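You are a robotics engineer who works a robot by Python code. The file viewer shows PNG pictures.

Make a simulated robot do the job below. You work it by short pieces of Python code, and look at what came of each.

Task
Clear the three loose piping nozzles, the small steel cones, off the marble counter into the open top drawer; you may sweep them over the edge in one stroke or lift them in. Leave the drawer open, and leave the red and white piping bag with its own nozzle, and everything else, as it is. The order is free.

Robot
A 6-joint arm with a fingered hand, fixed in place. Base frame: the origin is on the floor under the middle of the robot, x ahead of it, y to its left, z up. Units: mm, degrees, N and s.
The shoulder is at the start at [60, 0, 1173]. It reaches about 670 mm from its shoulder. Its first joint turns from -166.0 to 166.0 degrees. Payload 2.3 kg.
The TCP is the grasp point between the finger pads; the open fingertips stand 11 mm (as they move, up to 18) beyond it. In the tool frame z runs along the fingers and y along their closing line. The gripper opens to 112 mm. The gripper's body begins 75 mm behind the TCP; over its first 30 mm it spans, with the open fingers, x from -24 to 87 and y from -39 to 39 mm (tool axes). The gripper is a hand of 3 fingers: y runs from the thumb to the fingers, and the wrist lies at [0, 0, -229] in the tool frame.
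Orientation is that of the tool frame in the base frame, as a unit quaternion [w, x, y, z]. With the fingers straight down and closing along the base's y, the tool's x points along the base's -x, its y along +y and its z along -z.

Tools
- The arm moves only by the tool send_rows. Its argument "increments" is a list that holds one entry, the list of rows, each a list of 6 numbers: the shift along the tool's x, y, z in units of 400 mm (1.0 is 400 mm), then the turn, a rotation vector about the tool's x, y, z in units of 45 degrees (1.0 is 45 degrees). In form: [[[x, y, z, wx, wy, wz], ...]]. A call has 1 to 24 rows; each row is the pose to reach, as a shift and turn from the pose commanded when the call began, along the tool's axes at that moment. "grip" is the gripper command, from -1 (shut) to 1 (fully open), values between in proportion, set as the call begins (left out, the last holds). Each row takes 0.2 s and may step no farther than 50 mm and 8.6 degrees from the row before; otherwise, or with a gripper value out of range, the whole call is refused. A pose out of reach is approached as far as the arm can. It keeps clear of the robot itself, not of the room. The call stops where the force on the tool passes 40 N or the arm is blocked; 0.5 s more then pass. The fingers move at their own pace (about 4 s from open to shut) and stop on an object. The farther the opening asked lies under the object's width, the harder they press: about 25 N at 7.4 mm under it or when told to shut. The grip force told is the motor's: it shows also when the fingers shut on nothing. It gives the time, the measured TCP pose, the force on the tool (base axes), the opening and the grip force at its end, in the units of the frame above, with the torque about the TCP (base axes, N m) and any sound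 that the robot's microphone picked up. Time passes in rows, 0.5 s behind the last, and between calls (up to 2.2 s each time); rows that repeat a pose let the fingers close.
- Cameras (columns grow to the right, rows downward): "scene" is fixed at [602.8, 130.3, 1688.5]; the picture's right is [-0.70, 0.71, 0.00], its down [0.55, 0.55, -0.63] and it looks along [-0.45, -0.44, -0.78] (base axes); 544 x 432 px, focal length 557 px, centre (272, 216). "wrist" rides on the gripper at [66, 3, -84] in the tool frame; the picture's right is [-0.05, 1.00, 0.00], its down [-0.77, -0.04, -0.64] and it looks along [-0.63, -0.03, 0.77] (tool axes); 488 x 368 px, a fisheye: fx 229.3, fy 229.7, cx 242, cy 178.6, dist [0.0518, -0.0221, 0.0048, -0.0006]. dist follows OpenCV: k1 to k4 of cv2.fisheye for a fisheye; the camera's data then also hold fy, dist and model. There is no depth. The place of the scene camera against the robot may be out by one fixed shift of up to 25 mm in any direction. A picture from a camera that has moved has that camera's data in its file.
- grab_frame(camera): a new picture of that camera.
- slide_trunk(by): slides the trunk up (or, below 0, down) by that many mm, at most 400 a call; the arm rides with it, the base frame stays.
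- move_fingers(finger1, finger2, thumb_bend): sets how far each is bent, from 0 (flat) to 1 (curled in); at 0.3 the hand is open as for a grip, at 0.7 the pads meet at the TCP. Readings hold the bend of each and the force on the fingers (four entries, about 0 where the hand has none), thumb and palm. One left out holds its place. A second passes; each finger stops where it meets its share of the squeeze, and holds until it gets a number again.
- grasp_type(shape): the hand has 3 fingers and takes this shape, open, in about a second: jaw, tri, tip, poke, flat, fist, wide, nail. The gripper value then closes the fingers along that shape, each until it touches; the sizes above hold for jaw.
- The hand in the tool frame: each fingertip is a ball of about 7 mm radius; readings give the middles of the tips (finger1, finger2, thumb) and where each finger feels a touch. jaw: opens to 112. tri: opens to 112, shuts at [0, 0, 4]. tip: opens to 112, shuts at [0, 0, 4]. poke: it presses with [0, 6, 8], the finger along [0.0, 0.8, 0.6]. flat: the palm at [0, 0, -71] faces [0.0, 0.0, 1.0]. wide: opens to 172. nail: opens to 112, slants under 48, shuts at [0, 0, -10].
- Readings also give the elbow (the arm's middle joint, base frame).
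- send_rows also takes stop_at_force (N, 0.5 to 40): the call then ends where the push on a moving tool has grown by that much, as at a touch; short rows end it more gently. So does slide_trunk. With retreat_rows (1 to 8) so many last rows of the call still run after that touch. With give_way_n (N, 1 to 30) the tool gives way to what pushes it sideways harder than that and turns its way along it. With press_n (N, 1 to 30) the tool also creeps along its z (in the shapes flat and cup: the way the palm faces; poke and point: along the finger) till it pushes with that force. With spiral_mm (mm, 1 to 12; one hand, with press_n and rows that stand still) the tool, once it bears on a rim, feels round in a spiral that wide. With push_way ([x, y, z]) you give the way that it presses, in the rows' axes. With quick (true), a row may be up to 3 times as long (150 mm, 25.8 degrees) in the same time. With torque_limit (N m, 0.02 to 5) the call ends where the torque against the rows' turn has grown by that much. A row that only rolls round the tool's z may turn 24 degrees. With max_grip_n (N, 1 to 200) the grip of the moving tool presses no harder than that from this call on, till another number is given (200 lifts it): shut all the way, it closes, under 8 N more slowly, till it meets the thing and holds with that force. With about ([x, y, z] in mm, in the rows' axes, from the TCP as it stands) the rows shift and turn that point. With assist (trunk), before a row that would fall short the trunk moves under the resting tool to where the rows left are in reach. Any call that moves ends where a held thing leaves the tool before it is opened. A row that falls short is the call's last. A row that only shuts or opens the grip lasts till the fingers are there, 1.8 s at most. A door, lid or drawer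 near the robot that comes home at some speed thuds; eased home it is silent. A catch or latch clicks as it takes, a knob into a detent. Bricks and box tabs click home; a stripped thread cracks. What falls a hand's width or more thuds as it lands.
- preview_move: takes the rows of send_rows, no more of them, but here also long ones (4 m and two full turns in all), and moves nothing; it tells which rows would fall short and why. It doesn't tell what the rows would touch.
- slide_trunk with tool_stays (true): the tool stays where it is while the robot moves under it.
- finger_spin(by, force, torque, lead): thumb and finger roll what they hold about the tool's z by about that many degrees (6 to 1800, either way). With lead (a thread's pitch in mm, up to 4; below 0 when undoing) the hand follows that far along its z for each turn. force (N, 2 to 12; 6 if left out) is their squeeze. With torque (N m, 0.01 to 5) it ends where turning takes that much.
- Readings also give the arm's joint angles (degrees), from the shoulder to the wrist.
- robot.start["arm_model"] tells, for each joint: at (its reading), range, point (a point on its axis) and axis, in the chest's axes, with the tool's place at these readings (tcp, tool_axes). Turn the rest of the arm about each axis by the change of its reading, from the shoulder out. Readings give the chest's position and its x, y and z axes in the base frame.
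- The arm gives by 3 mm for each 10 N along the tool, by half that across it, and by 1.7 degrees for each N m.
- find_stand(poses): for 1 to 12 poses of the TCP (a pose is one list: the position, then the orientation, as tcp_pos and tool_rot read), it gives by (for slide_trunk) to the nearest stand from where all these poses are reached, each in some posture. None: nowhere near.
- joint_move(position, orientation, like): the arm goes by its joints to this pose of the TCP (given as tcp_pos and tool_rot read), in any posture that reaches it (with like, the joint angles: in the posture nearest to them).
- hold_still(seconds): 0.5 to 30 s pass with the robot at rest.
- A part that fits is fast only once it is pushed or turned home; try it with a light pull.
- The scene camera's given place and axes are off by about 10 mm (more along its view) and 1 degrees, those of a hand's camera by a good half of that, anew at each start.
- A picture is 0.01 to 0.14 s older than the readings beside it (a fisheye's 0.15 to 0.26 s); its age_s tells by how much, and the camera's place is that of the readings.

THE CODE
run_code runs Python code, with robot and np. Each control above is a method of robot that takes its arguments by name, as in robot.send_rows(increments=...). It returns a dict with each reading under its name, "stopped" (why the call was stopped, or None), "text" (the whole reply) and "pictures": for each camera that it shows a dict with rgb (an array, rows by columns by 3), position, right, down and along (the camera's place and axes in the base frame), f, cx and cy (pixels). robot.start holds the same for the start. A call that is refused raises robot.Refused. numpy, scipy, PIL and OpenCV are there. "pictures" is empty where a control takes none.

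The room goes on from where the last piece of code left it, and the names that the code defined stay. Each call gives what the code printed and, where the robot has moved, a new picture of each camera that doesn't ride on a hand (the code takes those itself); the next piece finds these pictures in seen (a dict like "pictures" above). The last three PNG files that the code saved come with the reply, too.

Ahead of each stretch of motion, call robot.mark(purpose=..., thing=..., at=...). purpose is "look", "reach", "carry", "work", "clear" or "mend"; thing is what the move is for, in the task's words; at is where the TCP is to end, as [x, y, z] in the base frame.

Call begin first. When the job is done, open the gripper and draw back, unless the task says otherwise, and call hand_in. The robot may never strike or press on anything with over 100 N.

Request:
begin()

```text
The code runs in /workdir/runs/start0.
clock: 0.0
tcp_pos: [51.0, -284.7, 1199.1]
tool_rot: [0.001, 0.0, 1.0, 0.0]
ft_force: [-0.2, -0.2, 0.1]
torque: [0.02, 0.0, 0.02]
grip_width: 111.8
grip_force: 0.1
shape: jaw
bend: [0.3, 0.3, 0.3]
finger forces: [0.1, 0.0, 0.0, 0.0, 0.1, 0.0]
fingertips: [[10.0, 61.8, 5.3], [-10.8, 62.3, 4.8], [0.3, -63.7, 3.6]]
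joint angles: [91.5, 11.5, 0.0, 76.7, -36.6, 112.1, 141.9]
elbow: [60.3, -74.1, 1390.1]
trunk travel left (down, up): [-528.0, 62.0]
chest position: [-1.6, 0.5, 1173.6]
chest axes: [[1.0, 0.0002, 0.0013], [-0.0002, 1.0, -0.0003], [-0.0013, 0.0003, 1.0]]
at 0 s; pictures: scene
```

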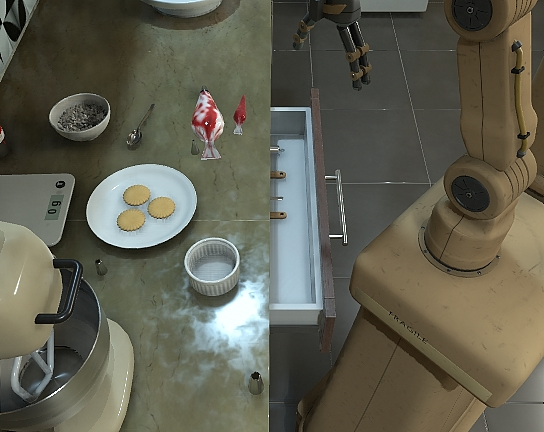

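```python
from PIL import Image
import cv2
print({k:v for k,v in robot.start.items() if k not in('pictures','text')})
s=robot.start['pictures']['scene']
print({k:v for k,v in s.items() if k!='rgb'})
Image.fromarray(s['rgb']).resize((1632,1296),Image.LANCZOS).save('s0.png')
r=robot.grab_frame(camera='wrist')
w=r['pictures']['wrist']
print({k:v for k,v in w.items() if k!='rgb'})
Image.fromarray(w['rgb']).resize((488*3,368*3),Image.LANCZOS).save('w0.png')
```

```text
{'stopped': None, 'clock': 0.0, 'tcp_pos': [51.0, -284.7, 1199.1], 'tool_rot': [0.001, 0.0, 1.0, 0.0], 'ft_force': [-0.2, -0.2, 0.1], 'torque': [0.02, 0.0, 0.02], 'grip_width': 111.8, 'grip_force': 0.1, 'shape': 'jaw', 'bend': [0.3, 0.3, 0.3], 'finger forces': [0.1, 0.0, 0.0, 0.0, 0.1, 0.0], 'fingertips': [[10.0, 61.8, 5.3], [-10.8, 62.3, 4.8], [0.3, -63.7, 3.6]], 'joint angles': [91.5, 11.5, 0.0, 76.7, -36.6, 112.1, 141.9], 'elbow': [60.3, -74.1, 1390.1], 'trunk travel left (down, up)': [-528.0, 62.0], 'chest position': [-1.6, 0.5, 1173.6], 'chest axes': [[1.0, 0.0002, 0.0013], [-0.0002, 1.0, -0.0003], [-0.0013, 0.0003, 1.0]], 'arm_model': {'at': [91.51, 11.54, 0.0, 76.65, -36.6, 112.07, 141.89], 'range': [[-164.0, 164.0], [-84.0, 118.0], [0.0, 0.0], [2.0, 147.0], [-164.0, 164.0], [-164.0, 164.0], [-172.0, 172.0]], 'point': [[61.3, -0.3, -141.2], [61.5, -0.4, 0.0], [61.2, -14.1, 67.3], [59.8, -75.6, 218.2], [58.1, -142.2, 250.3], [54.3, -285.7, 254.8], [54.2, -285.7, 184.8]], 'axis': [[-0.0013, 0.0003, -1.0], [0.9997, -0.0264, -0.0013], [0.0, 0.0, 0.0], [0.9997, -0.0264, -0.0013], [-0.0264, -0.9992, 0.0313], [0.6807, -0.5343, -0.5012], [-0.0013, 0.0003, -1.0]], 'slides': [False, False, False, False, False, False, False], 'tcp': [54.0, -285.6, 26.0], 'tool_axes': [[-1.0, -0.0001, 0.0013], [-0.0001, 1.0, 0.0003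], [-0.0013, 0.0003, -1.0]]}}
{'position': array([ 602.8,  130.3, 1688.5]), 'right': array([-0.7041,  0.7101,  0.    ]), 'down': array([ 0.553 ,  0.5483, -0.6274]), 'along': array([-0.4455, -0.4417, -0.7787]), 'f': 556.6, 'cx': 272.0, 'cy': 216.0, 'age_s': 0.072}
{'position': array([ -15.4, -281.7, 1282.4]), 'right': array([ 4.720e-02,  9.989e-01, -4.000e-04]), 'down': array([ 0.7703, -0.0361,  0.6367]), 'along': array([ 0.6359, -0.0305, -0.7711]), 'f': 229.3, 'cx': 242.0, 'cy': 178.6, 'fy': 229.7, 'dist': array([ 0.0518, -0.0221,  0.0048, -0.0006]), 'model': 'fisheye', 'age_s': 0.174}
at 0 s; pictures: s0.png, w0.png
```

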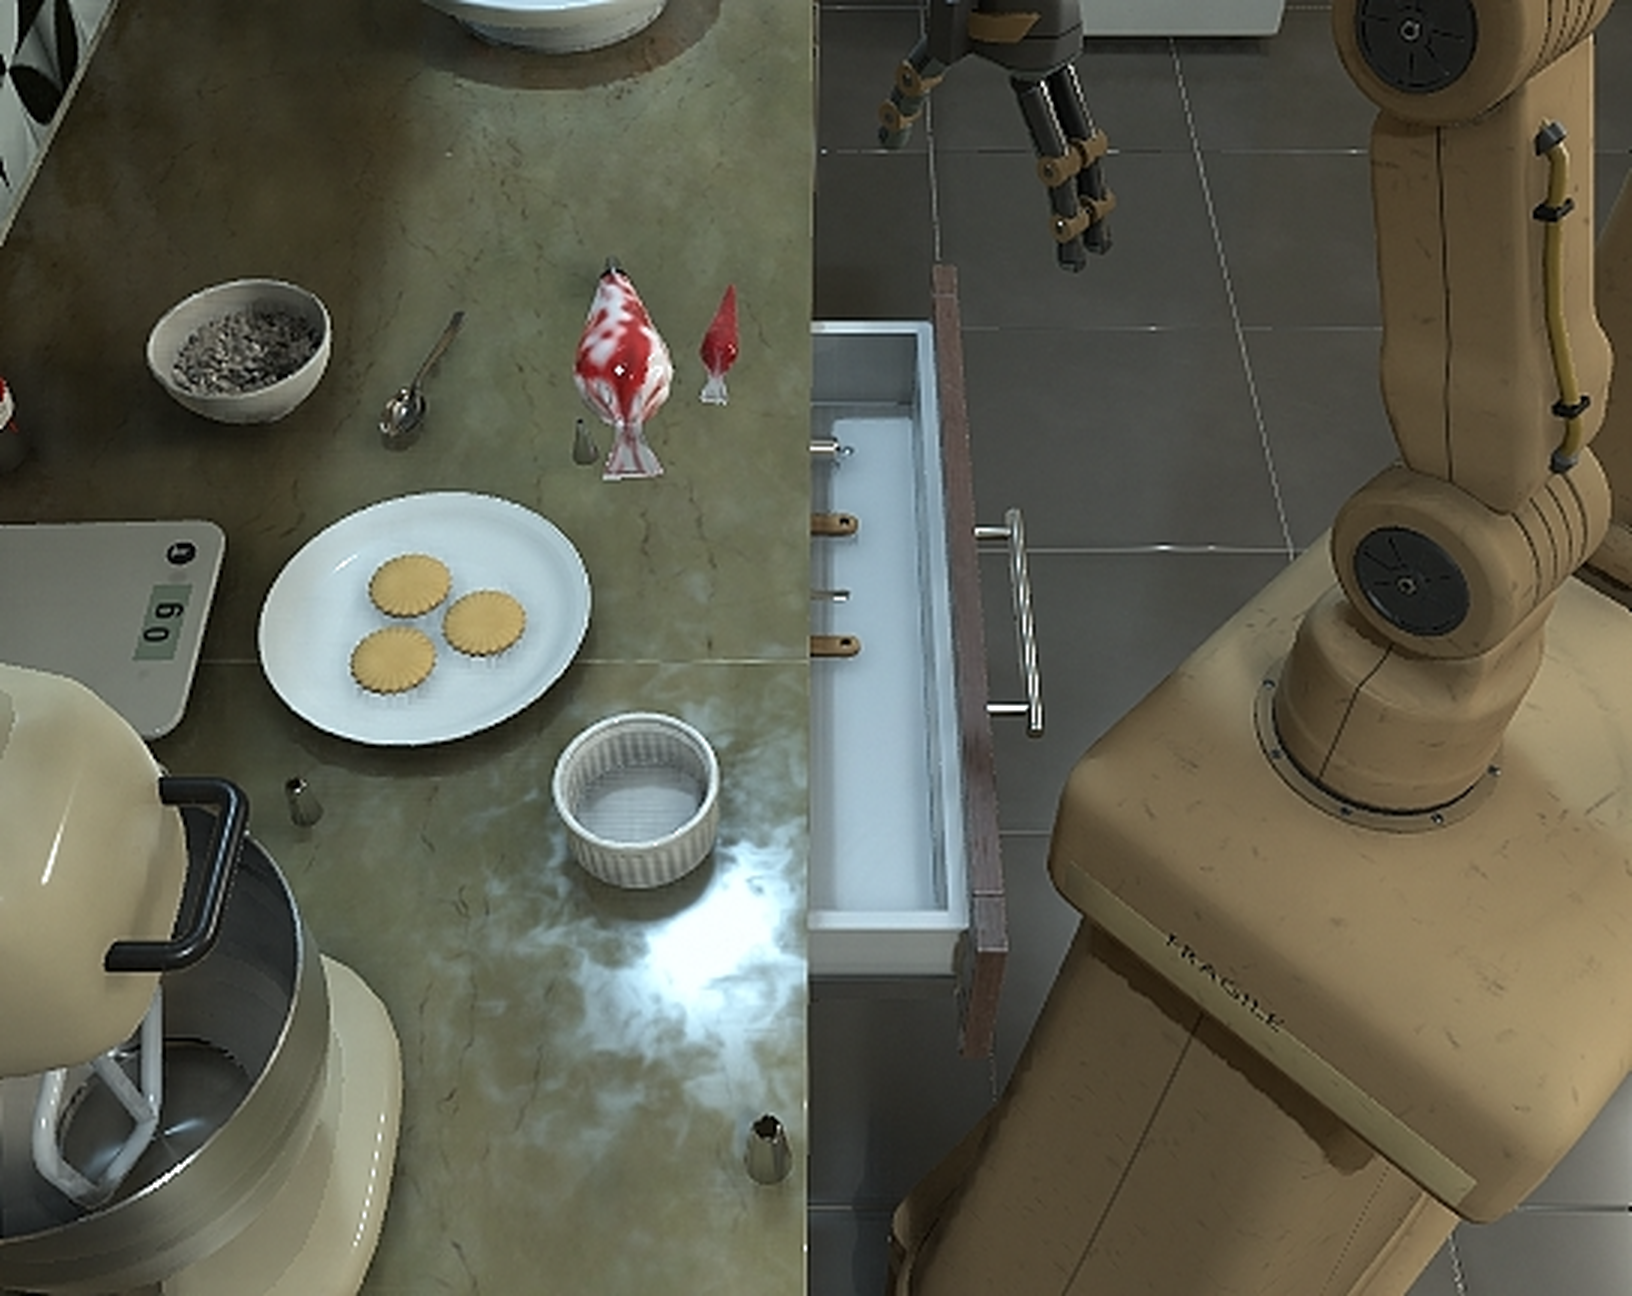

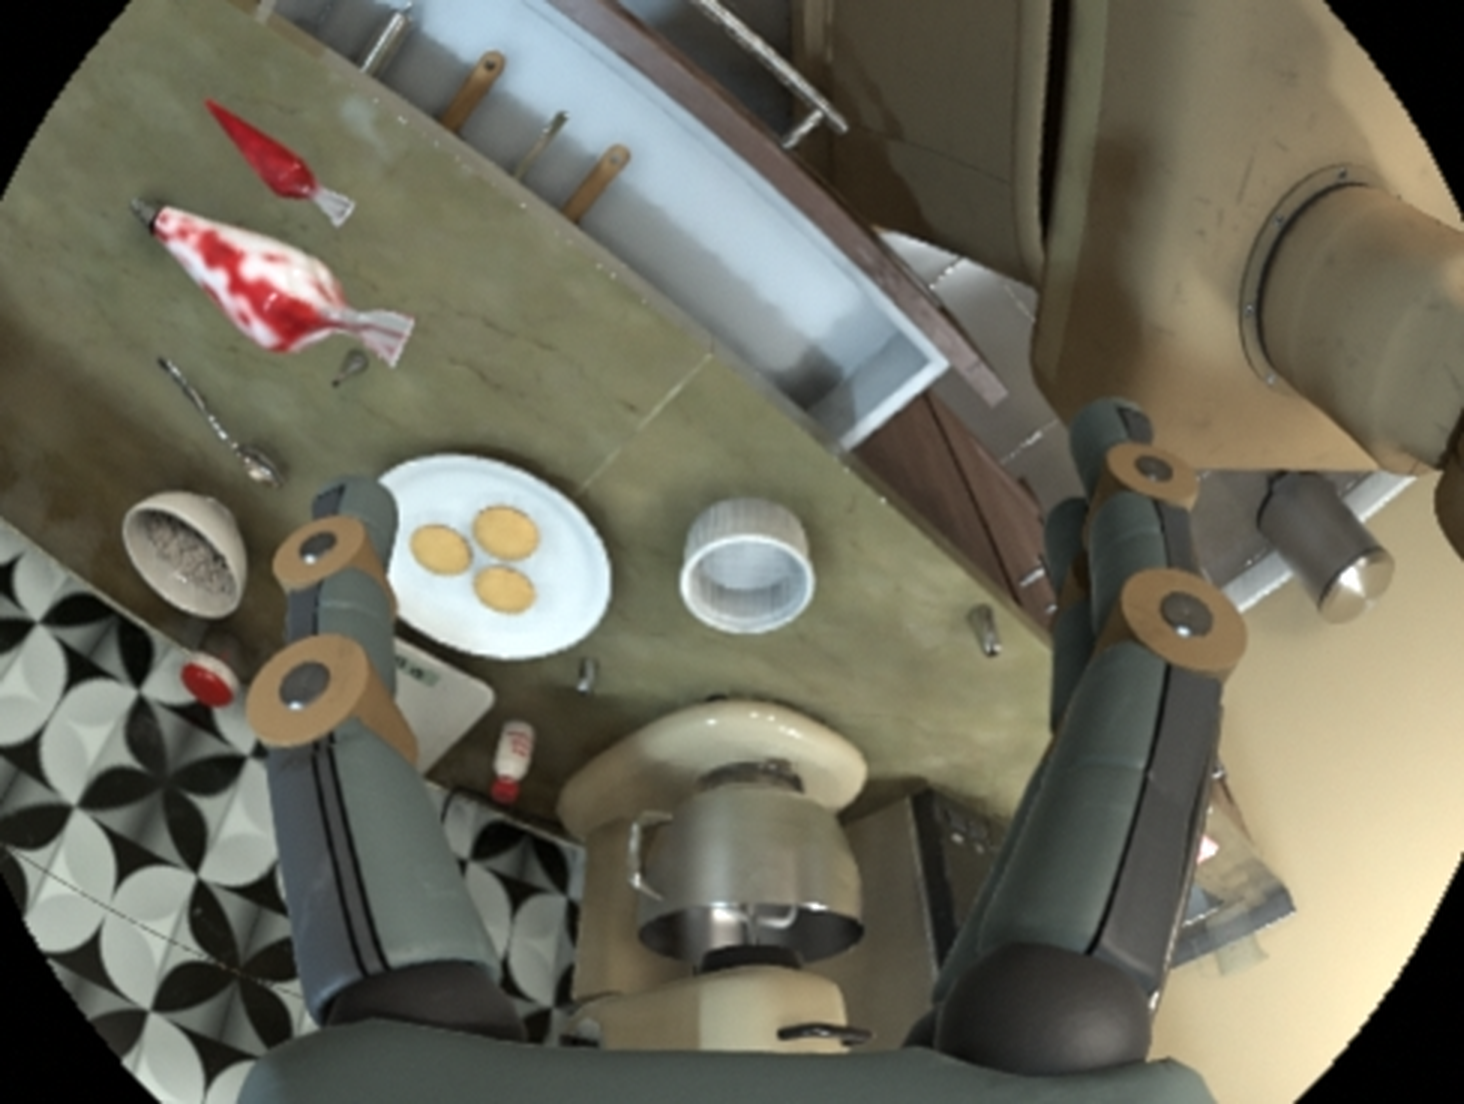

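```python
from scipy.spatial.transform import Rotation as R
def ray(c,u,v):
    if c.get('model')=='fisheye':
        K=np.array([[c['f'],0,c['cx']],[0,c['fy'],c['cy']],[0,0,1]])
        x=(u-c['cx'])/c['f'];y=(v-c['cy'])/c['fy']
        td=np.hypot(x,y);t=td;k=c['dist']
        for i in range(30):
            t=td/(1+k[0]*t**2+k[1]*t**4+k[2]*t**6+k[3]*t**8)
        d=np.array([np.sin(t)*x/max(td,1e-9),np.sin(t)*y/max(td,1e-9),np.cos(t)])
    else:
        d=np.array([(u-c['cx'])/c['f'],(v-c['cy'])/c['f'],1])
    d=d[0]*np.array(c['right'])+d[1]*np.array(c['down'])+d[2]*np.array(c['along'])
    return np.array(c['position'],float),d/np.linalg.norm(d)
def proj(c,P):
    d=np.array(P,float)-c['position']
    x,y,z=d@c['right'],d@c['down'],d@c['along']
    if c.get('model')=='fisheye':
        r=np.hypot(x,y);t=np.arctan2(r,z);k=c['dist']
        td=t*(1+k[0]*t**2+k[1]*t**4+k[2]*t**6+k[3]*t**8)
        return np.array([c['cx']+c['f']*td*x/r,c['cy']+c['fy']*td*y/r])
    return np.array([c['cx']+c['f']*x/z,c['cy']+c['f']*y/z])
def onz(c,u,v,z):
    o,d=ray(c,u,v);return o+d*(z-o[2])/d[2]
def tri(rs):
    A=np.zeros((3,3));b=np.zeros(3)
    for o,d in rs:
        M=np.eye(3)-np.outer(d,d);A+=M;b+=M@o
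    p=np.linalg.solve(A,b)
    return p,[round(float(np.linalg.norm(np.cross(p-o,d))),1) for o,d in rs]
np.set_printoptions(precision=1,suppress=True)
s0=s;w0=w
def k3(p): return ((p[0]+.5)/3-.5,(p[1]+.5)/3-.5)
pairs={'nozA base':((585,455),(356,360)),'nozA tip':((580,420),(335,383)),
'nozB base':((306,815),(587,665)),'nozB tip':((295,783),(584,691)),
'nozC base':((767,1167),(981,616)),'nozC tip':((768,1125),(991,652)),
'redtip':((732,285),(207,101)),'bagtip':((612,260),(135,205)),
'cookie1':((410,583),(441,550)),'cookie2':((484,621),(506,532)),'cookie3':((393,657),(505,589)),
'ramekin top':((636,783),(747,582)),'spoon end':((459,314),(162,360)),
'handle1 hole':((846,524),(492,66)),'handle2 hole':((847,645),(619,157)),
'drawer corner':((965,925),(947,364)),'seam edge':((806,662),(712,352)),'bag corner':((663,475),(413,318)),'bag corner2':((603,479),(395,366)),
'handle end':((1035,733),(845,128))}
for k,(a,b) in pairs.items():
    print(k,*tri([ray(s0,*k3(a)),ray(w0,*k3(b))]))
def crop(c,u,v,h,name,k=10):
    im=Image.fromarray(c['rgb']).crop((u-h,v-h,u+h,v+h)).resize((2*h*k,2*h*k),Image.BICUBIC)
    if name: im.save(name)
    return im
im=Image.new('RGB',(1500,1000))
for i,(u,v) in enumerate([(195,147),(100,267),(255,383)]): im.paste(crop(s0,u,v,25,None),(500*i,0))
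for i,(u,v) in enumerate([(117,122),(195,225),(328,210)]): im.paste(crop(w0,u,v,25,None),(500*i,500))
im.save('c.png')
```

```text
nozA base [ 142.7 -538.7  898.4] [5.6, 5.6]
nozA tip [ 142.9 -538.4  930.4] [5.5, 5.5]
nozB base [ 439.  -429.1  903.1] [4.2, 4.2]
nozB tip [ 437.6 -427.8  933.5] [5.1, 5.1]
nozC base [395.3 -98.  905.2] [8.3, 8.3]
nozC tip [ 392.3 -100.5  946.5] [7.3, 7.3]
redtip [ -47.3 -596.6  898.8] [5.9, 5.9]
bagtip [  -0.9 -678.4  902.2] [5.3, 5.3]
cookie1 [ 298.1 -518.6  910.4] [6.2, 6.2]
cookie2 [ 284.2 -462.2  909.8] [6.6, 6.6]
cookie3 [ 340.1 -477.7  910.6] [6.7, 6.7]
ramekin top [ 309.3 -289.3  943.2] [6.7, 6.7]
spoon end [ 115.3 -712.   898.9] [6.2, 6.2]
handle1 hole [ -21.  -449.4  776.2] [6.5, 6.5]
handle2 hole [  58.2 -369.   772.2] [8.1, 8.1]
drawer corner [ 199.2 -140.2  842.2] [7.2, 7.2]
seam edge [ 160.8 -306.4  899.8] [8.4, 8.4]
bag corner [ 118.9 -487.1  900.1] [5.1, 5.1]
bag corner2 [ 150.  -510.4  900.7] [6.2, 6.2]
handle end [  41.6 -213.9  804.6] [8.3, 8.3]
at 0 s; pictures: c.png
```

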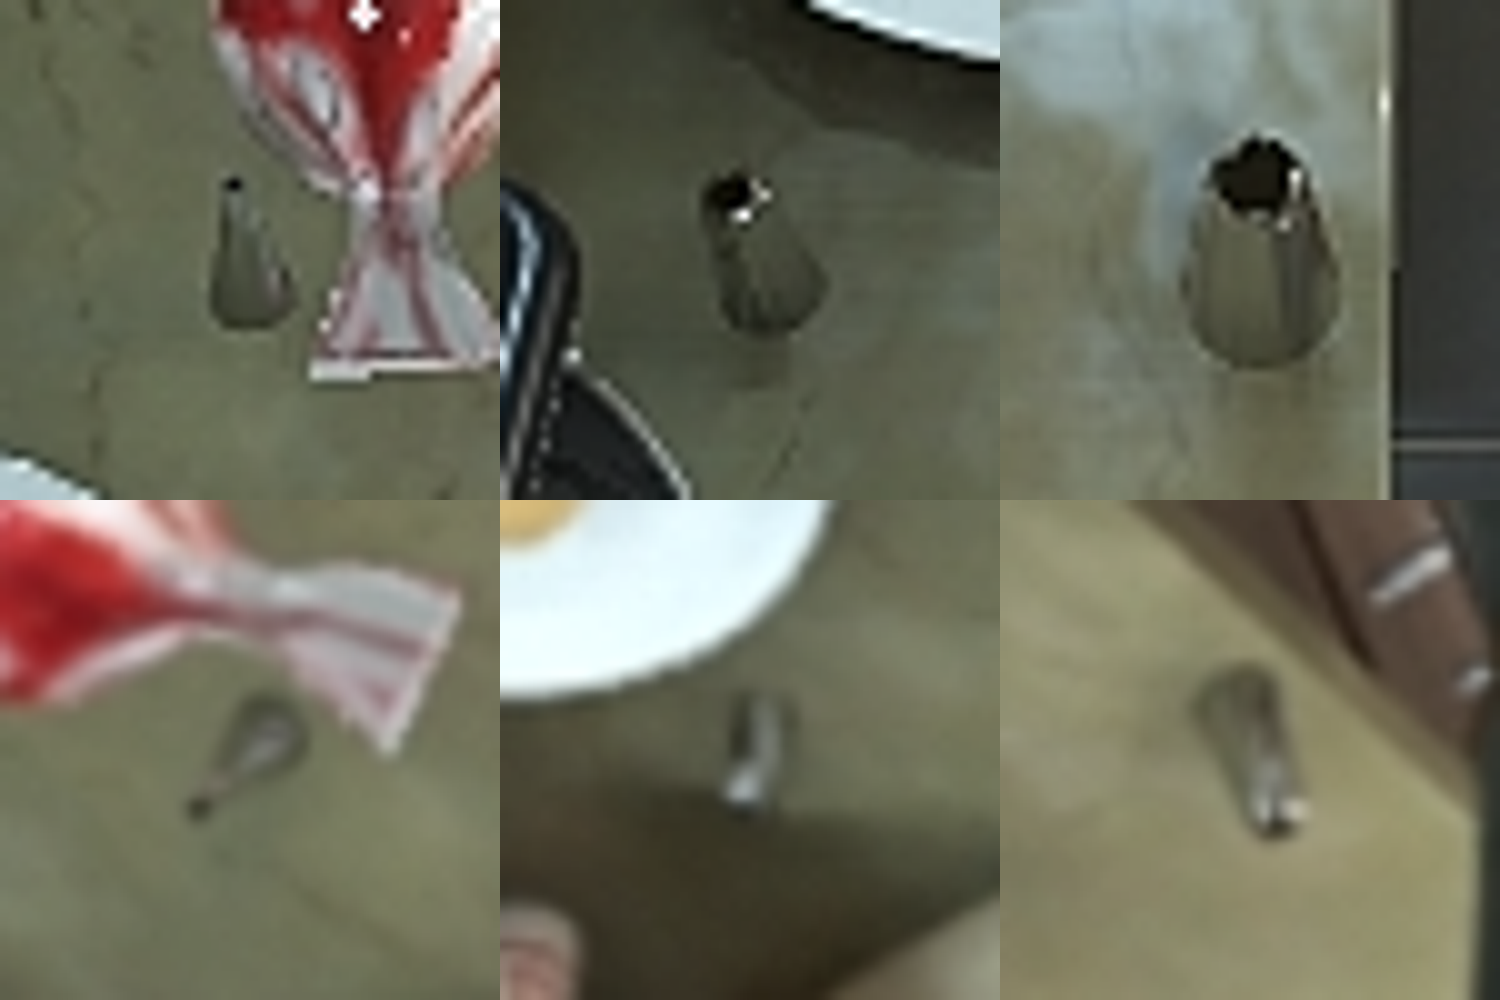

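```python
def projN(c,P):
    d=P-np.array(c['position'])
    x,y,z=d@c['right'],d@c['down'],d@c['along']
    if c.get('model')=='fisheye':
        r=np.hypot(x,y)+1e-9;t=np.arctan2(r,z);k=c['dist']
        td=t*(1+k[0]*t**2+k[1]*t**4+k[2]*t**6+k[3]*t**8)
        return c['cx']+c['f']*td*x/r,c['cy']+c['fy']*td*y/r
    return c['cx']+c['f']*x/z,c['cy']+c['f']*y/z
def top(c,x0,x1,y0,y1,z,k=1.5,step=50):
    xs=np.arange(x0,x1,1/k);ys=np.arange(y1,y0,-1/k)
    X,Y=np.meshgrid(xs,ys);P=np.stack([X,Y,np.full_like(X,z)],-1)
    u,v=projN(c,P)
    im=cv2.remap(c['rgb'],u.astype('f4'),v.astype('f4'),cv2.INTER_CUBIC)
    ov=im.copy()
    for x in range(int(np.ceil(x0/step)*step),int(x1),step):
        cv2.line(ov,(int((x-x0)*k),0),(int((x-x0)*k),im.shape[0]),(255,255,0),1);cv2.putText(im,str(x),(int((x-x0)*k)+2,12),0,.45,(255,255,0));cv2.putText(ov,str(x),(int((x-x0)*k)+2,12),0,.45,(255,255,0))
    for y in range(int(np.ceil(y0/step)*step),int(y1),step):
        cv2.line(ov,(0,int((y1-y)*k)),(im.shape[1],int((y1-y)*k)),(255,255,0),1);cv2.putText(im,str(y),(2,int((y1-y)*k)-2),0,.45,(255,255,0));cv2.putText(ov,str(y),(2,int((y1-y)*k)-2),0,.45,(255,255,0))
    return Image.fromarray(cv2.addWeighted(im,.75,ov,.25,0))
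top(s0,-150,700,-800,50,900).save('t1.png');top(w0,-150,700,-800,50,900).save('t2.png')
E=np.array([.7071,.7071,0]);N=np.array([-.7071,.7071,0])
def en(p): return np.array([p@E,p@N,p[2]])
for k,(a,b) in {'front top outer corner':((1006,950),(1008,394)),'front top inner corner':((977,950),(992,407)),'box corner':((965,925),(947,364)),'handle end':((1035,733),(845,128)),'seam':((806,662),(712,352)),'h1':((846,524),(492,66)),'h2':((847,645),(619,157)),'mixer handle a':((240,790),(785,1032)),'mixer handle b':((200,960),(868,1035))}.items():
    p,e=tri([ray(s0,*k3(a)),ray(w0,*k3(b))]);print(k,p,en(p),e)
```

```text
front top outer corner [ 208.2 -103.4  872.3] [  74.1 -220.3  872.3] [8.3, 8.3]
front top inner corner [ 219.1 -114.1  872.1] [  74.3 -235.6  872.1] [9.0, 9.0]
box corner [ 199.2 -140.2  842.2] [  41.7 -240.   842.2] [7.2, 7.2]
handle end [  41.6 -213.9  804.6] [-121.8 -180.7  804.6] [8.3, 8.3]
seam [ 160.8 -306.4  899.8] [-102.9 -330.3  899.8] [8.4, 8.4]
h1 [ -21.  -449.4  776.2] [-332.7 -302.9  776.2] [6.5, 6.5]
h2 [  58.2 -369.   772.2] [-219.8 -302.1  772.2] [8.1, 8.1]
mixer handle a [ 509.1 -262.3 1186.8] [ 174.5 -545.4 1186.8] [4.8, 4.8]
mixer handle b [ 556.6 -203.2 1189.1] [ 249.9 -537.3 1189.1] [1.9, 1.9]
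at 0 s; pictures: t1.png, t2.png
```

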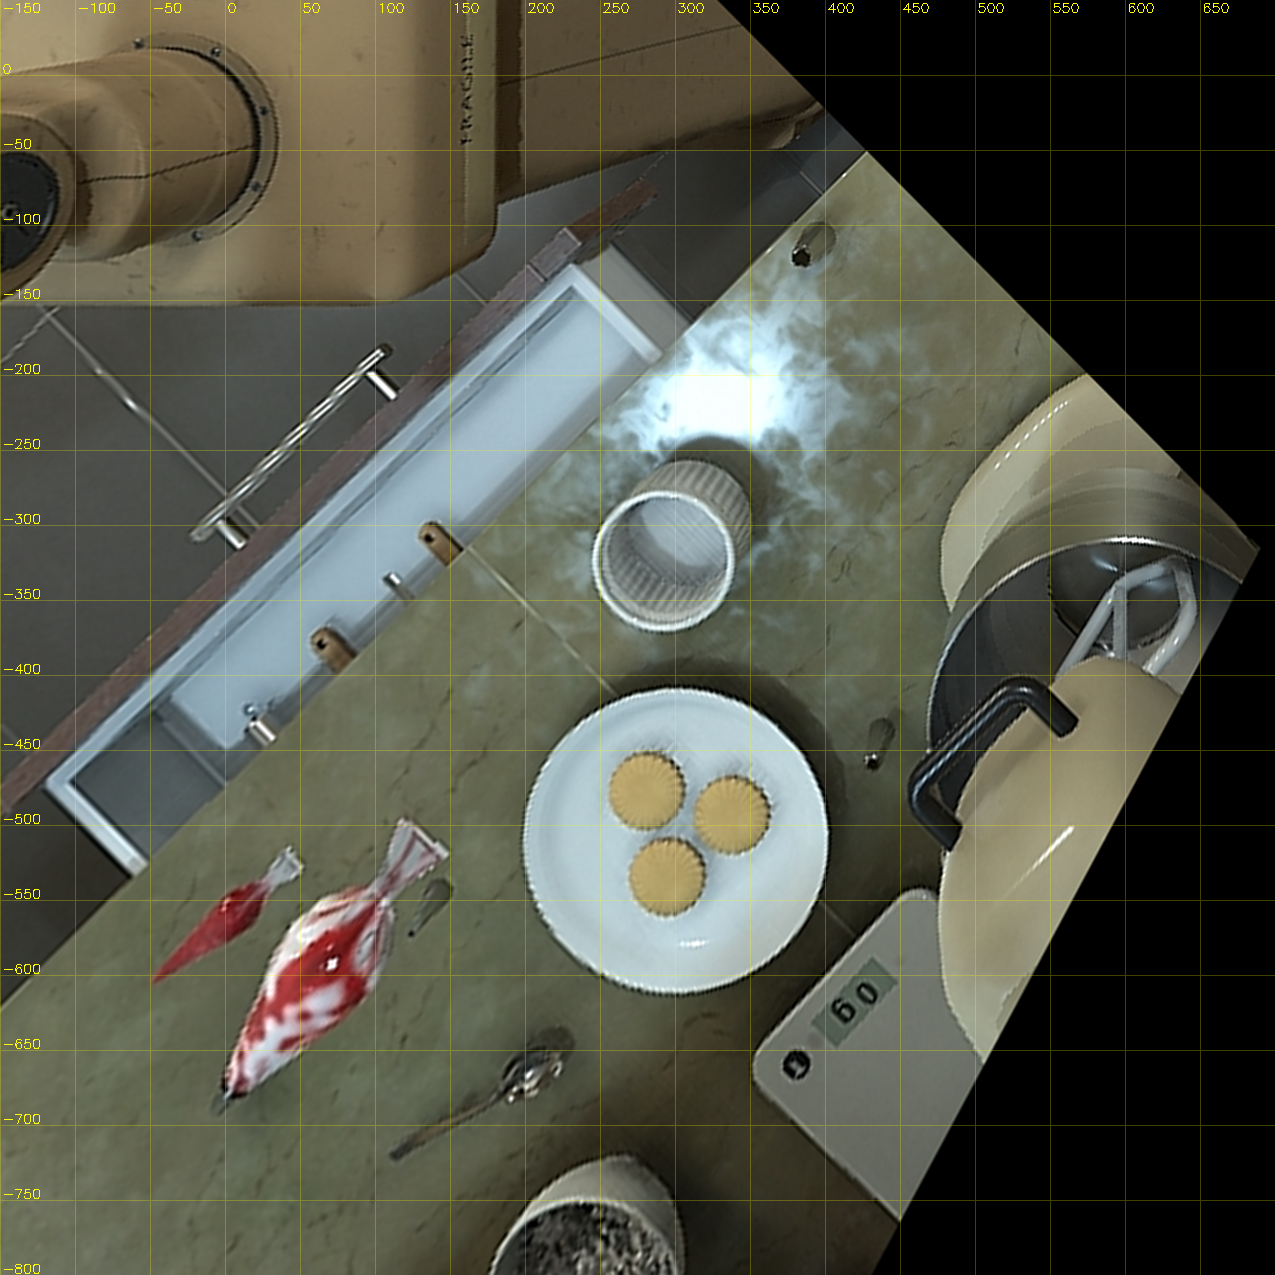

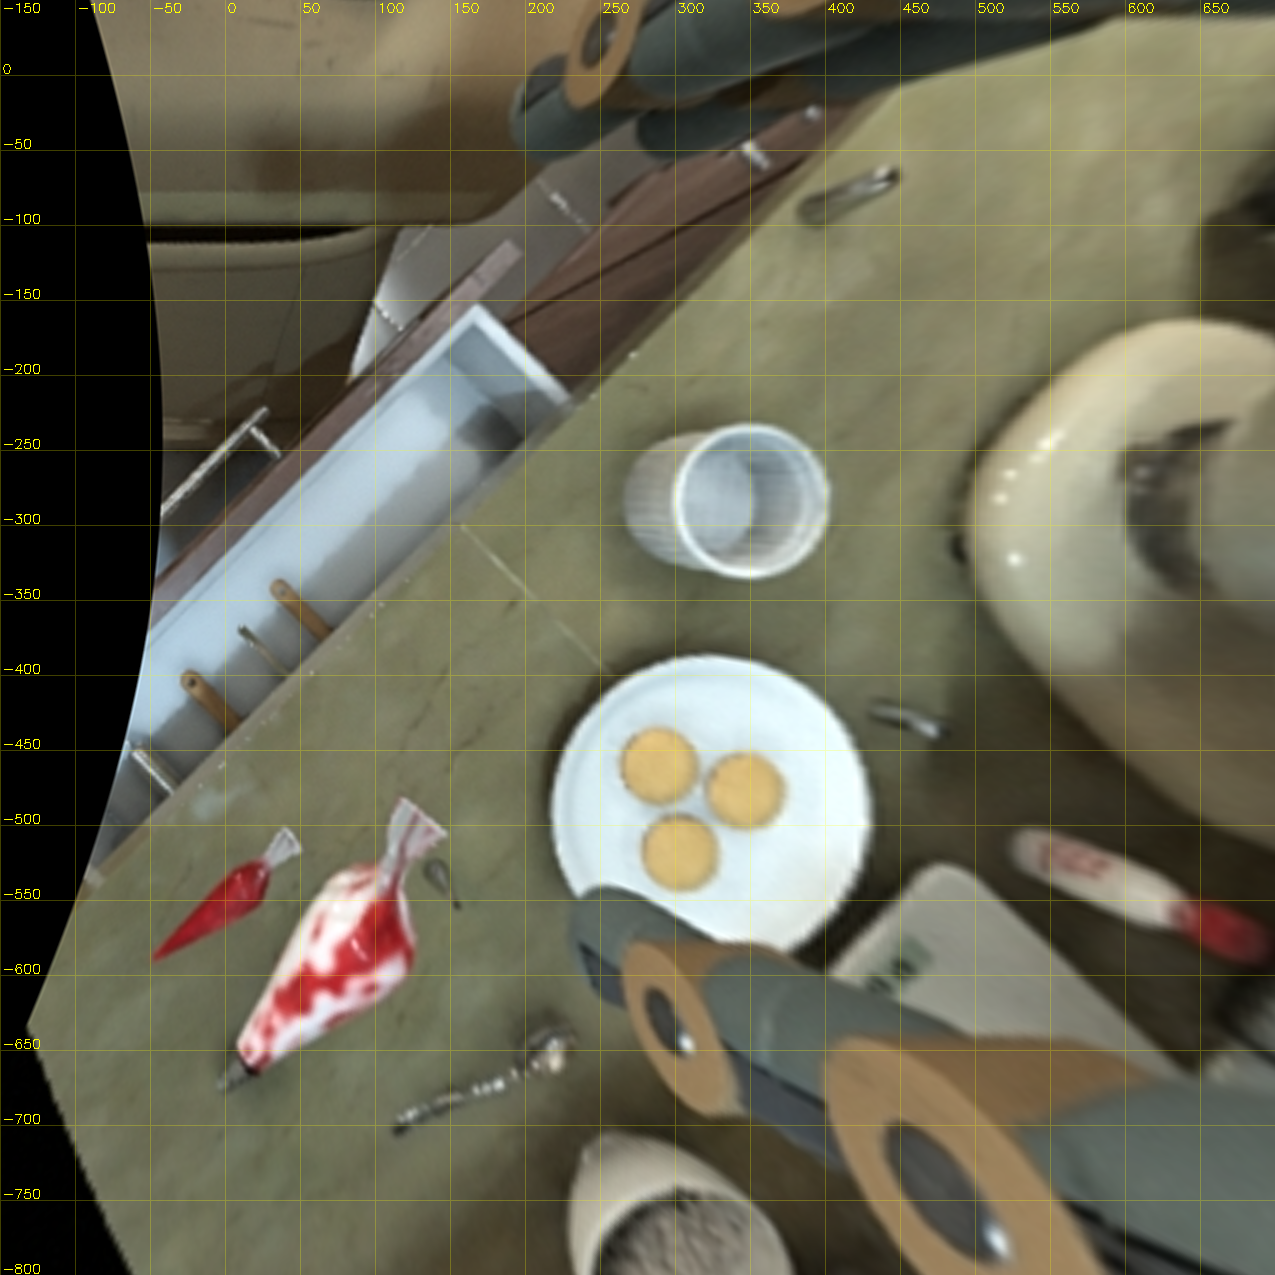

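```python
from scipy.spatial.transform import Slerp
from scipy.interpolate import PchipInterpolator
from scipy.optimize import least_squares
last=dict(robot.start)
def q2R(q): return R.from_quat([q[1],q[2],q[3],q[0]])
def R2q(r):
    q=r.as_quat();return [float(q[3]),float(q[0]),float(q[1]),float(q[2])]
def ori(yaw,tilt=0,roll=0):
    # tool x heads to yaw; fingers lean forward (toward yaw) by tilt; roll about the tool's z
    a=np.radians(yaw);t=np.radians(tilt);h=np.array([np.cos(a),np.sin(a),0]);up=np.array([0,0,1.])
    z=h*np.sin(t)-up*np.cos(t);x=h*np.cos(t)+up*np.sin(t)
    return R.from_matrix(np.c_[x,np.cross(z,x),z])*R.from_euler('z',roll,degrees=True)
def plan(wps,v=40,w=7.5,start=None):
    p0,r0=start if start else (np.array(last['tcp_pos']),q2R(last['tool_rot']))
    P=[p0]+[np.array(p,float) for p,_ in wps];Rs=[r0]+[r for _,r in wps]
    t=[0]
    for i in range(1,len(P)):
        t.append(t[-1]+max(np.linalg.norm(P[i]-P[i-1])/v,np.degrees((Rs[i-1].inv()*Rs[i]).magnitude())/w,1e-3))
    f=PchipInterpolator(t,np.array(P));sl=Slerp(t,R.concatenate(Rs))
    tt=np.linspace(0,t[-1],1500);pp=f(tt);rr=sl(tt)
    ds=np.maximum(np.linalg.norm(np.diff(pp,axis=0),axis=1)/v,np.degrees((rr[:-1].inv()*rr[1:]).magnitude())/w)
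    S=np.r_[0,np.cumsum(ds)]
    n=max(2,int(np.ceil(S[-1]+1.0)))
    wt=np.ones(n);wt[0]=.5;wt[-1]=.5
    ss=np.cumsum(wt)/wt.sum()*S[-1]
    ts=np.clip(np.interp(ss,S,tt),0,t[-1])
    rows=[];poses=[]
    for x in ts:
        p=f(x);r=sl(x);poses.append((p,r))
        rows.append([float(a) for a in np.r_[r0.inv().apply(p-p0)/400,np.degrees((r0.inv()*r).as_rotvec())/45]])
    return rows,poses
def show(r):
    print({k:r.get(k) for k in ['stopped','clock','tcp_pos','tool_rot','ft_force','grip_width','grip_force','finger forces','fingertips','joint angles','chest position']})
    for l in r['text'].split('\n'):
        if 'sound' in l.lower() or 'touch' in l.lower() or 'short' in l.lower(): print(l)
def go(wps,v=40,w=7.5,extra=0,**kw):
    global last
    rows,_=plan(wps,v,w);rows+= [rows[-1]]*extra
    assert len(rows)<=24,len(rows)
    last=robot.send_rows(increments=[rows],**kw);show(last);return last
AM=robot.start['arm_model']
def fk(q):
    Rm=np.eye(3);t=np.zeros(3);pts=[]
    for i in range(7):
        ax=np.array(AM['axis'][i]);pt=np.array(AM['point'][i]);pts.append(Rm@pt+t)
        if np.linalg.norm(ax)<.5: continue
        Ri=R.from_rotvec(ax/np.linalg.norm(ax)*np.radians(q[i]-AM['at'][i])).as_matrix()
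        t=Rm@(pt-Ri@pt)+t;Rm=Rm@Ri
    C=np.array(last['chest axes']).T;c=np.array(last['chest position'])
    return C@(Rm@np.array(AM['tcp'])+t)+c,R.from_matrix(C@Rm@np.array(AM['tool_axes']).T),[C@p+c for p in pts]
def ik(p,r,q0):
    def res(q):
        a,b,_=fk(q);return np.r_[a-p,np.degrees((b.inv()*r).as_rotvec())*4,(q-q0)*1e-3]
    q0=np.array(q0,float);o=least_squares(res,q0);return o.x,np.linalg.norm(o.fun[:6])
wpsC=[((270,-200,1110),ori(-95)),((393,-99,1010),ori(-45))]
rows,poses=plan(wpsC);print(len(rows))
print(robot.preview_move(increments=[rows])['text'])
q=last['joint angles']
for p,r in poses[::3]+[poses[-1]]:
    q,e=ik(p,r,q);print(p,q,round(e,1))
def xy(e,n,z): return E*e+N*n+np.array([0,0,z])
for nm,p,r in [('C',(393,-99,922),ori(-45)),('drop',xy(-60,-300,820),ori(-45,15)),('B',(436,-426,920),ori(-48,38)),('drop',xy(-100,-300,820),ori(-45,15)),('A',(142,-536,922),ori(-81,30))]:
    q,e=ik(np.array(p,float),r,q);print(nm,q,round(e,1),fk(q)[2][3],fk(q)[2][5])
    print(robot.find_stand(poses=[[*map(float,p),*R2q(r)]])['text'])
```

```text
20
every row is in reach
fingertips at the last pose, as now bent (base frame): [[357.0, -150.0, 1004.0], [343.0, -136.0, 1004.0], [438.0, -55.0, 1005.0]]
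[  60.4 -283.3 1197.4] [ 90.   10.9   0.   78.1 -35.9 110.8 140.5] 0.0
[ 116.3 -269.9 1182.4] [ 78.3   8.4   0.   85.5 -32.6 104.  134.2] 0.0
[ 171.4 -249.2 1160.6] [ 66.    7.6   0.   92.4 -28.9  95.9 128.9] 0.0
[ 225.8 -223.5 1134.1] [ 53.5   9.5   0.   97.1 -25.5  87.3 123.5] 0.0
[ 279.6 -194.5 1104.4] [ 41.6  14.7   0.   98.1 -22.6  79.4 117.1] 0.0
[ 332.4 -155.6 1065.6] [ 29.8  22.6   0.   97.2 -19.6  70.8 110.6] 0.0
[ 384.4 -107.5 1018.3] [ 18.4  34.1   0.   91.8 -17.2  63.4 103. ] 0.0
[ 393.  -99. 1010.] [ 16.6  36.4   0.   90.1 -16.9  62.7 101.5] 0.0
C [ 16.6  49.7  -0.   92.3 -11.5  44.1 107. ] 0.0 [ 245.8  -55.1 1298.8] [ 393.   -99.  1150.8]
by: 0.0
drop [ 72.3  62.1  -0.  124.1 -13.6 -23.9  88. ] 0.0 [ 125.7 -205.9 1254.2] [ 127.9 -212.6 1041. ]
by: 0.0
B [  48.8   80.4   -0.    40.4 -172.5  -24.6  274.4] 0.0 [ 212.  -173.3 1182.5] [ 341.8 -321.3 1100.3]
by: None
drop [  80.7   62.5   -0.   118.2 -218.7   18.   264. ] 0.0 [  95.1 -213.9 1252.6] [  99.6 -240.9 1041. ]
by: 0.0
A [  81.4   76.4   -0.    43.2 -170.6  -35.3  278.4] 0.0 [  94.4 -226.8 1198.3] [ 124.2 -423.  1120.2]
by: None
at 0 s; pictures: scene
```

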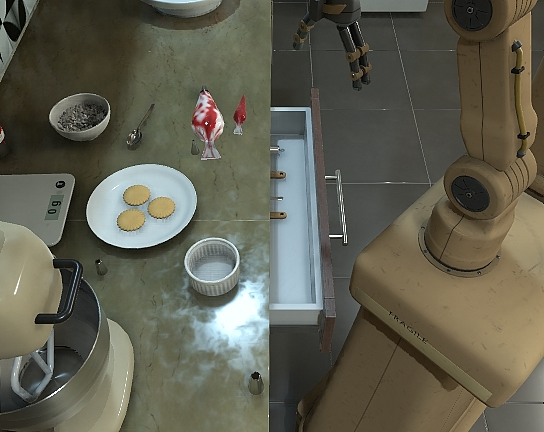

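```python
def chk(nm,p,r,q0=None,fs=True):
    p=np.array(p,float)
    a=np.degrees(np.arctan2(-p[1],p[0]-60))
    q,e=ik(p,r,q0 if q0 is not None else [a,60,0,70,-10,40,90])
    wr=fk(q)[2][5]
    print(nm,q,round(e,1),'wrist d',round(np.linalg.norm(wr-fk(q)[2][1])),robot.find_stand(poses=[[*map(float,p),*R2q(r)]])['text'] if fs else '')
    return q
for t in (35,40,45,50,55): chk(f'A{t}',(142,-536,922),ori(-81,t))
for t in (42,46,50,55,60): chk(f'B{t}',(436,-426,920),ori(-48,t))
for e in (-40,-100,-160):
  for t in (0,-10): chk(f'drop {e} {t}',xy(e,-295,835),ori(-45,t))
```

```text
A35 [81.4 71.8 -0.  56.5 -4.1 19.3 84.1] 0.0 wrist d 416 by: 0.0
A40 [81.4 69.5  0.  65.5  1.6  5.7 85.3] 0.0 wrist d 403 by: -100.0
A45 [81.4 68.7 -0.  72.2 -1.2 -6.8 94.3] 0.0 wrist d 391 by: -100.0
A50 [ 81.4  69.    0.   77.1   3.5 -18.6  95.6] 0.0 wrist d 382 by: -100.0
A55 [ 81.5  70.2  -0.   80.5   6.7 -29.8  98.1] 0.0 wrist d 375 by: -100.0
B42 [48.8 77.1  0.  50.6 -0.1 11.9 83.6] 0.0 wrist d 424 by: -100.0
B46 [48.8 75.6 -0.  57.5 33.4  1.2 55.5] 0.0 wrist d 415 by: -100.0
B50 [48.8 75.2 -0.  62.6 -2.4 -9.  96.4] 0.0 wrist d 407 by: -100.0
B55 [ 48.9  75.7  -0.   67.    2.9 -20.5  96.9] 0.0 wrist d 400 by: -100.0
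B60 [ 48.9  77.2   0.   69.7   6.3 -31.2  99. ] 0.0 wrist d 396 by: -100.0
drop -40 0 [ 63.1  58.    0.  114.9  -2.    8.2  69.8] 0.0 wrist d 288 by: 0.0
drop -40 -10 [ 60.7  62.   -0.  101.8 -13.8  30.1  72.4] 0.0 wrist d 324 by: 0.0
drop -100 0 [ 74.4  59.8  -0.  107.   -3.8  15.1  56.8] 0.0 wrist d 310 by: 0.0
drop -100 -10 [ 71.   64.4   0.   93.9 -17.7  35.9  62.5] 0.0 wrist d 344 by: 0.0
drop -160 0 [83.7 63.5 -0.  95.  -6.3 25.  45. ] 0.0 wrist d 342 by: 0.0
drop -160 -10 [ 79.7  68.8   0.   81.2 -20.8  44.8  51.2] 0.0 wrist d 373 by: -100.0
at 0 s; pictures: scene
```

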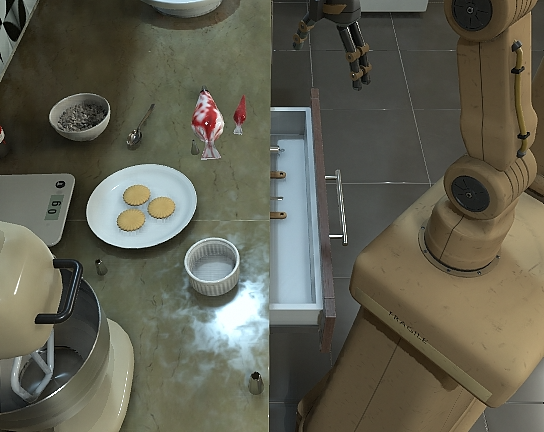

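```python
def prev(wps):
    p0,r0=np.array(last['tcp_pos']),q2R(last['tool_rot'])
    rows=[[float(a) for a in np.r_[r0.inv().apply(np.array(p,float)-p0)/400,np.degrees((r0.inv()*r).as_rotvec())/45]] for p,r in wps]
    return robot.preview_move(increments=[rows])['text']
for t in (36,38,40,42,44):
    print('B',t,prev([(xy(-100,-300,1000),ori(-60,0)),((400,-390,1000),ori(-48,t)),((436,-426,920),ori(-48,t))]))
for t in (28,30,32,35):
    print('A',t,prev([(xy(-100,-300,1000),ori(-60,0)),((135,-490,1000),ori(-81,t)),((142,-536,922),ori(-81,t))]))
for t in (0,5,10,15):
    print('D',t,prev([(xy(-100,-300,1000),ori(-45,0)),(xy(-140,-300,825),ori(-45,t))]))
for z in (1000,1020,1040): print(z,(proj(s0,(60,0,z))+.5)*3, onz(s0,*k3((1075,770)),z),onz(s0,*k3((1050,850)),z-50))
```

```text
B 36 every row is in reach
fingertips at the last pose, as now bent (base frame): [[398.0, -476.0, 921.0], [387.0, -464.0, 910.0], [485.0, -386.0, 916.0]]
B 38 every row is in reach
fingertips at the last pose, as now bent (base frame): [[398.0, -476.0, 922.0], [387.0, -464.0, 909.0], [485.0, -386.0, 916.0]]
B 40 every row is in reach
fingertips at the last pose, as now bent (base frame): [[398.0, -476.0, 922.0], [388.0, -465.0, 909.0], [485.0, -386.0, 916.0]]
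B 42 every row is in reach
fingertips at the last pose, as now bent (base frame): [[398.0, -476.0, 922.0], [388.0, -465.0, 909.0], [485.0, -386.0, 916.0]]
B 44 would fall short: row 2 (row 2: the arm can't take that pose from this posture; short by 8.0 mm and 2.0 degrees; another posture of the arm reaches the last pose; with assist the robot looks for a place from which the rows are in reach)
fingertips at the last pose, as now bent (base frame): [[398.0, -476.0, 923.0], [388.0, -465.0, 909.0], [485.0, -386.0, 916.0]]
A 28 every row is in reach
fingertips at the last pose, as now bent (base frame): [[83.0, -557.0, 922.0], [80.0, -540.0, 913.0], [205.0, -529.0, 918.0]]
A 30 every row is in reach
fingertips at the last pose, as now bent (base frame): [[83.0, -557.0, 923.0], [80.0, -540.0, 913.0], [205.0, -529.0, 918.0]]
A 32 every row is in reach
fingertips at the last pose, as now bent (base frame): [[83.0, -557.0, 923.0], [80.0, -540.0, 912.0], [205.0, -529.0, 918.0]]
A 35 every row is in reach
fingertips at the last pose, as now bent (base frame): [[83.0, -557.0, 924.0], [81.0, -541.0, 912.0], [205.0, -529.0, 918.0]]
D 0 every row is in reach
fingertips at the last pose, as now bent (base frame): [[77.0, -363.0, 820.0], [63.0, -348.0, 820.0], [158.0, -267.0, 821.0]]
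D 5 every row is in reach
fingertips at the last pose, as now bent (base frame): [[77.0, -363.0, 821.0], [63.0, -349.0, 819.0], [158.0, -267.0, 821.0]]
D 10 every row is in reach
fingertips at the last pose, as now bent (base frame): [[77.0, -363.0, 822.0], [63.0, -349.0, 818.0], [159.0, -268.0, 821.0]]
D 15 every row is in reach
fingertips at the last pose, as now bent (base frame): [[78.0, -363.0, 823.0], [64.0, -350.0, 818.0], [159.0, -268.0, 821.0]]
1000 [1396.4  770.1] [ 173.2 -113.8 1000. ] [ 190.3 -108.8  950. ]
1020 [1407.4  746.9] [ 185.7 -106.8 1020. ] [ 201.4 -102.4  970. ]
1040 [1418.8  722.7] [ 198.2  -99.7 1040. ] [212.6 -95.9 990. ]
at 0 s; pictures: scene
```

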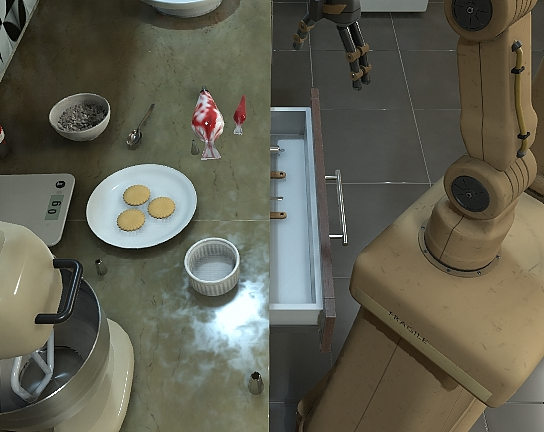

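```python
def G(w): return w/56-1
W={0:w0};WR={0:dict(robot.start)}
def snap(i,name='w.png'):
    r=robot.grab_frame(camera='wrist');W[i]=r['pictures']['wrist'];WR[i]={k:v for k,v in last.items() if k!='pictures'}
    Image.fromarray(W[i]['rgb']).resize((488*3,368*3),Image.LANCZOS).save(name)
robot.mark(purpose='reach',thing='loose piping nozzle near the counter edge',at=[393,-99,920])
go(wpsC,grip=G(50))
snap(1)
```

```text
{'stopped': None, 'clock': 4.8, 'tcp_pos': [393.7, -97.4, 1010.6], 'tool_rot': [0.002, 0.923, -0.384, 0.001], 'ft_force': [0.4, 0.7, 0.3], 'grip_width': 50.2, 'grip_force': 0.1, 'finger forces': [0.1, 0.0, 0.0, 0.0, 0.0, 0.0], 'fingertips': [[10.3, 31.9, 5.1], [-9.9, 31.3, 3.7], [-0.2, -32.9, 3.2]], 'joint angles': [16.4, 36.4, 0.0, 89.8, -17.3, 62.9, 102.0], 'chest position': [1.0, 0.9, 1173.1]}
at 5 s; pictures: scene, w.png
```

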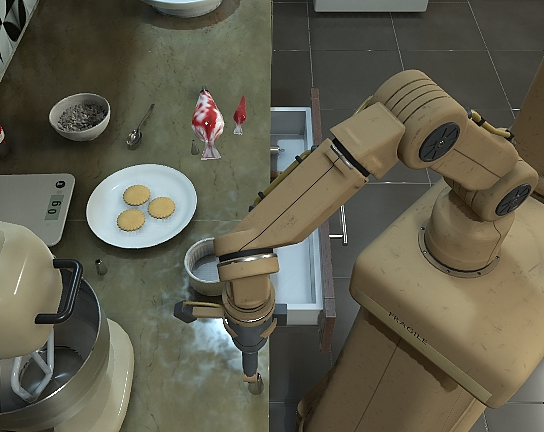

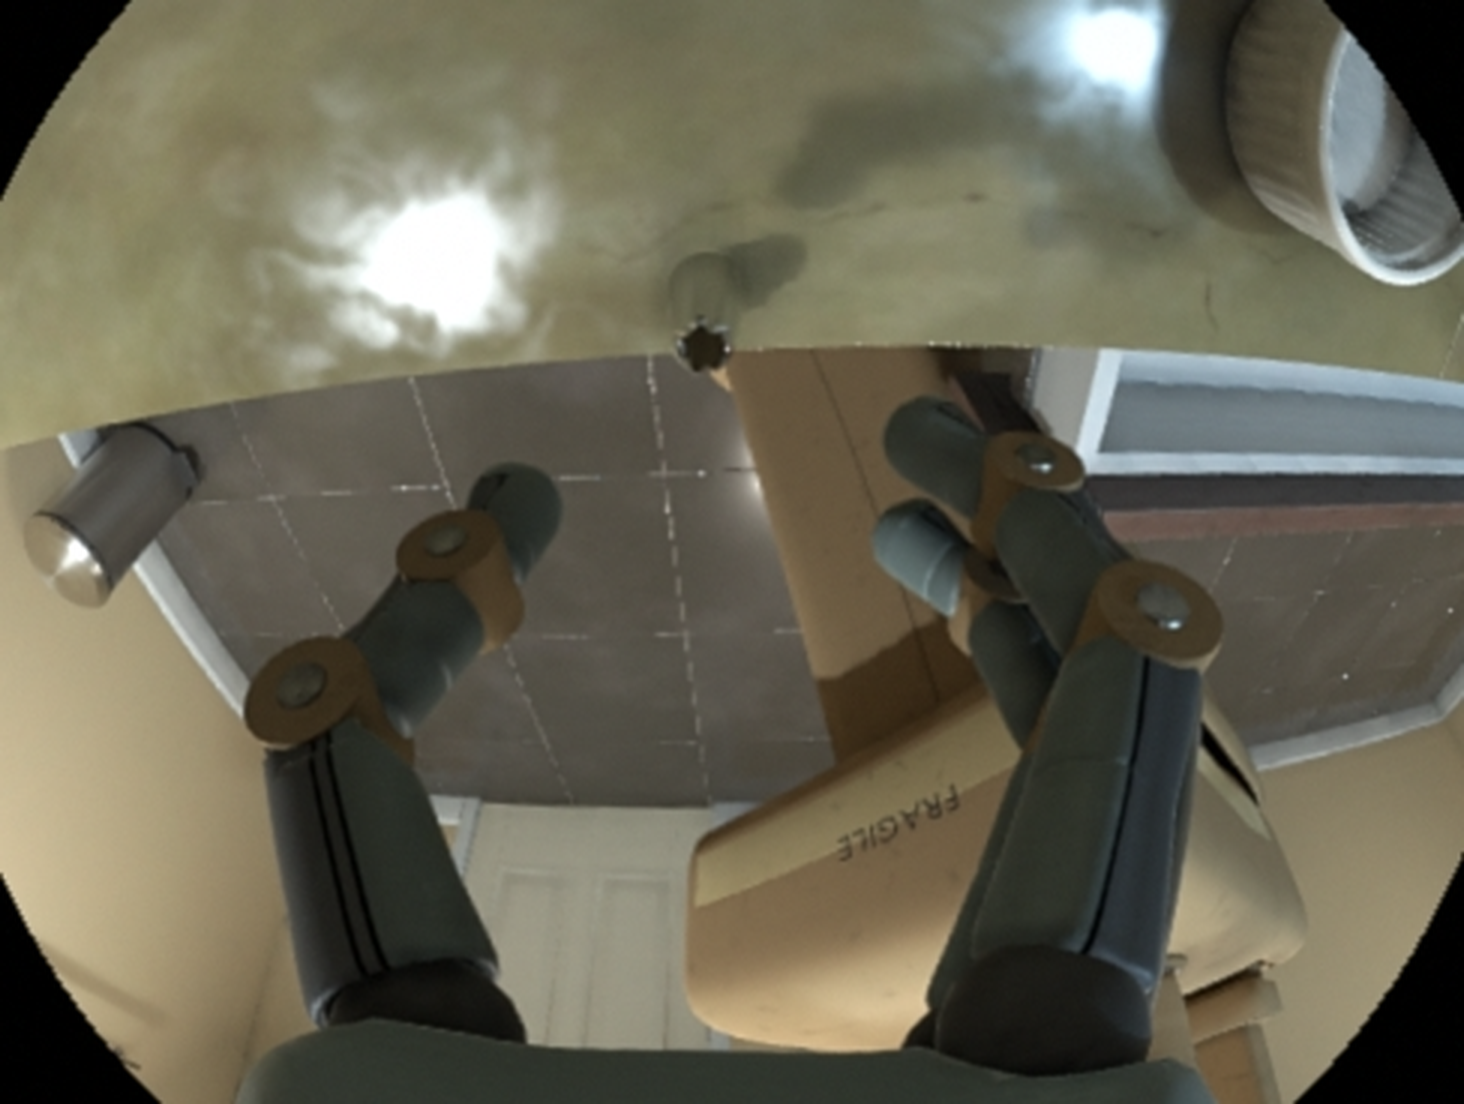

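```python
S={0:s0,1:seen['scene']}
def tips(rd): return q2R(rd['tool_rot']).apply(np.array(rd['fingertips']))+np.array(rd['tcp_pos'])
def view(c,box,k=8,marks=(),name=None,gain=1.0):
    u0,v0,u1,v1=box
    a=np.clip(c['rgb'].astype(float)*gain,0,255).astype('u1')
    im=np.array(Image.fromarray(a).crop(box).resize(((u1-u0)*k,(v1-v0)*k),Image.BICUBIC))
    for u in range((u0//10+1)*10,u1,10):
        x=int((u-u0+.5)*k);cv2.line(im,(x,0),(x,8),(255,255,0));cv2.putText(im,str(u),(x-12,20),0,.4,(255,255,0))
    for v in range((v0//10+1)*10,v1,10):
        y=int((v-v0+.5)*k);cv2.line(im,(0,y),(8,y),(255,255,0));cv2.putText(im,str(v),(10,y+4),0,.4,(255,255,0))
    for P,rad in marks:
        u,v=proj(c,P);cc=(int((u-u0+.5)*k),int((v-v0+.5)*k))
        cv2.circle(im,cc,2,(255,0,0),-1)
        if rad: cv2.circle(im,cc,int(rad/np.linalg.norm(P-c['position'])*c['f']*k),(255,0,0),1)
    im=Image.fromarray(im)
    if name: im.save(name)
    return im
view(W[1],(140,70,340,220),7,[(p,7) for p in tips(WR[1])],'a.png',1.5)
view(W[0],(90,110,400,220),5,[(p,7) for p in tips(WR[0])],'b.png',1.5)
im=Image.new('RGB',(1600,800));im.paste(view(S[0],(280,10,380,110),8,[(p,7) for p in tips(WR[0])],gain=1.8),(0,0));im.paste(view(S[1],(200,310,300,410),8,[(p,7) for p in tips(WR[1])],gain=1.3),(800,0));im.save('c.png')
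print(tri([ray(W[1],*k3((704,347))),ray(w0,*k3((991,652)))]))
print(onz(W[1],*k3((702,287)),900))
```

```text
(array([396.8, -90.7, 938.6]), [0.2, 0.2])
[399.6 -91.6 900. ]
at 5 s; pictures: a.png, b.png, c.png
```

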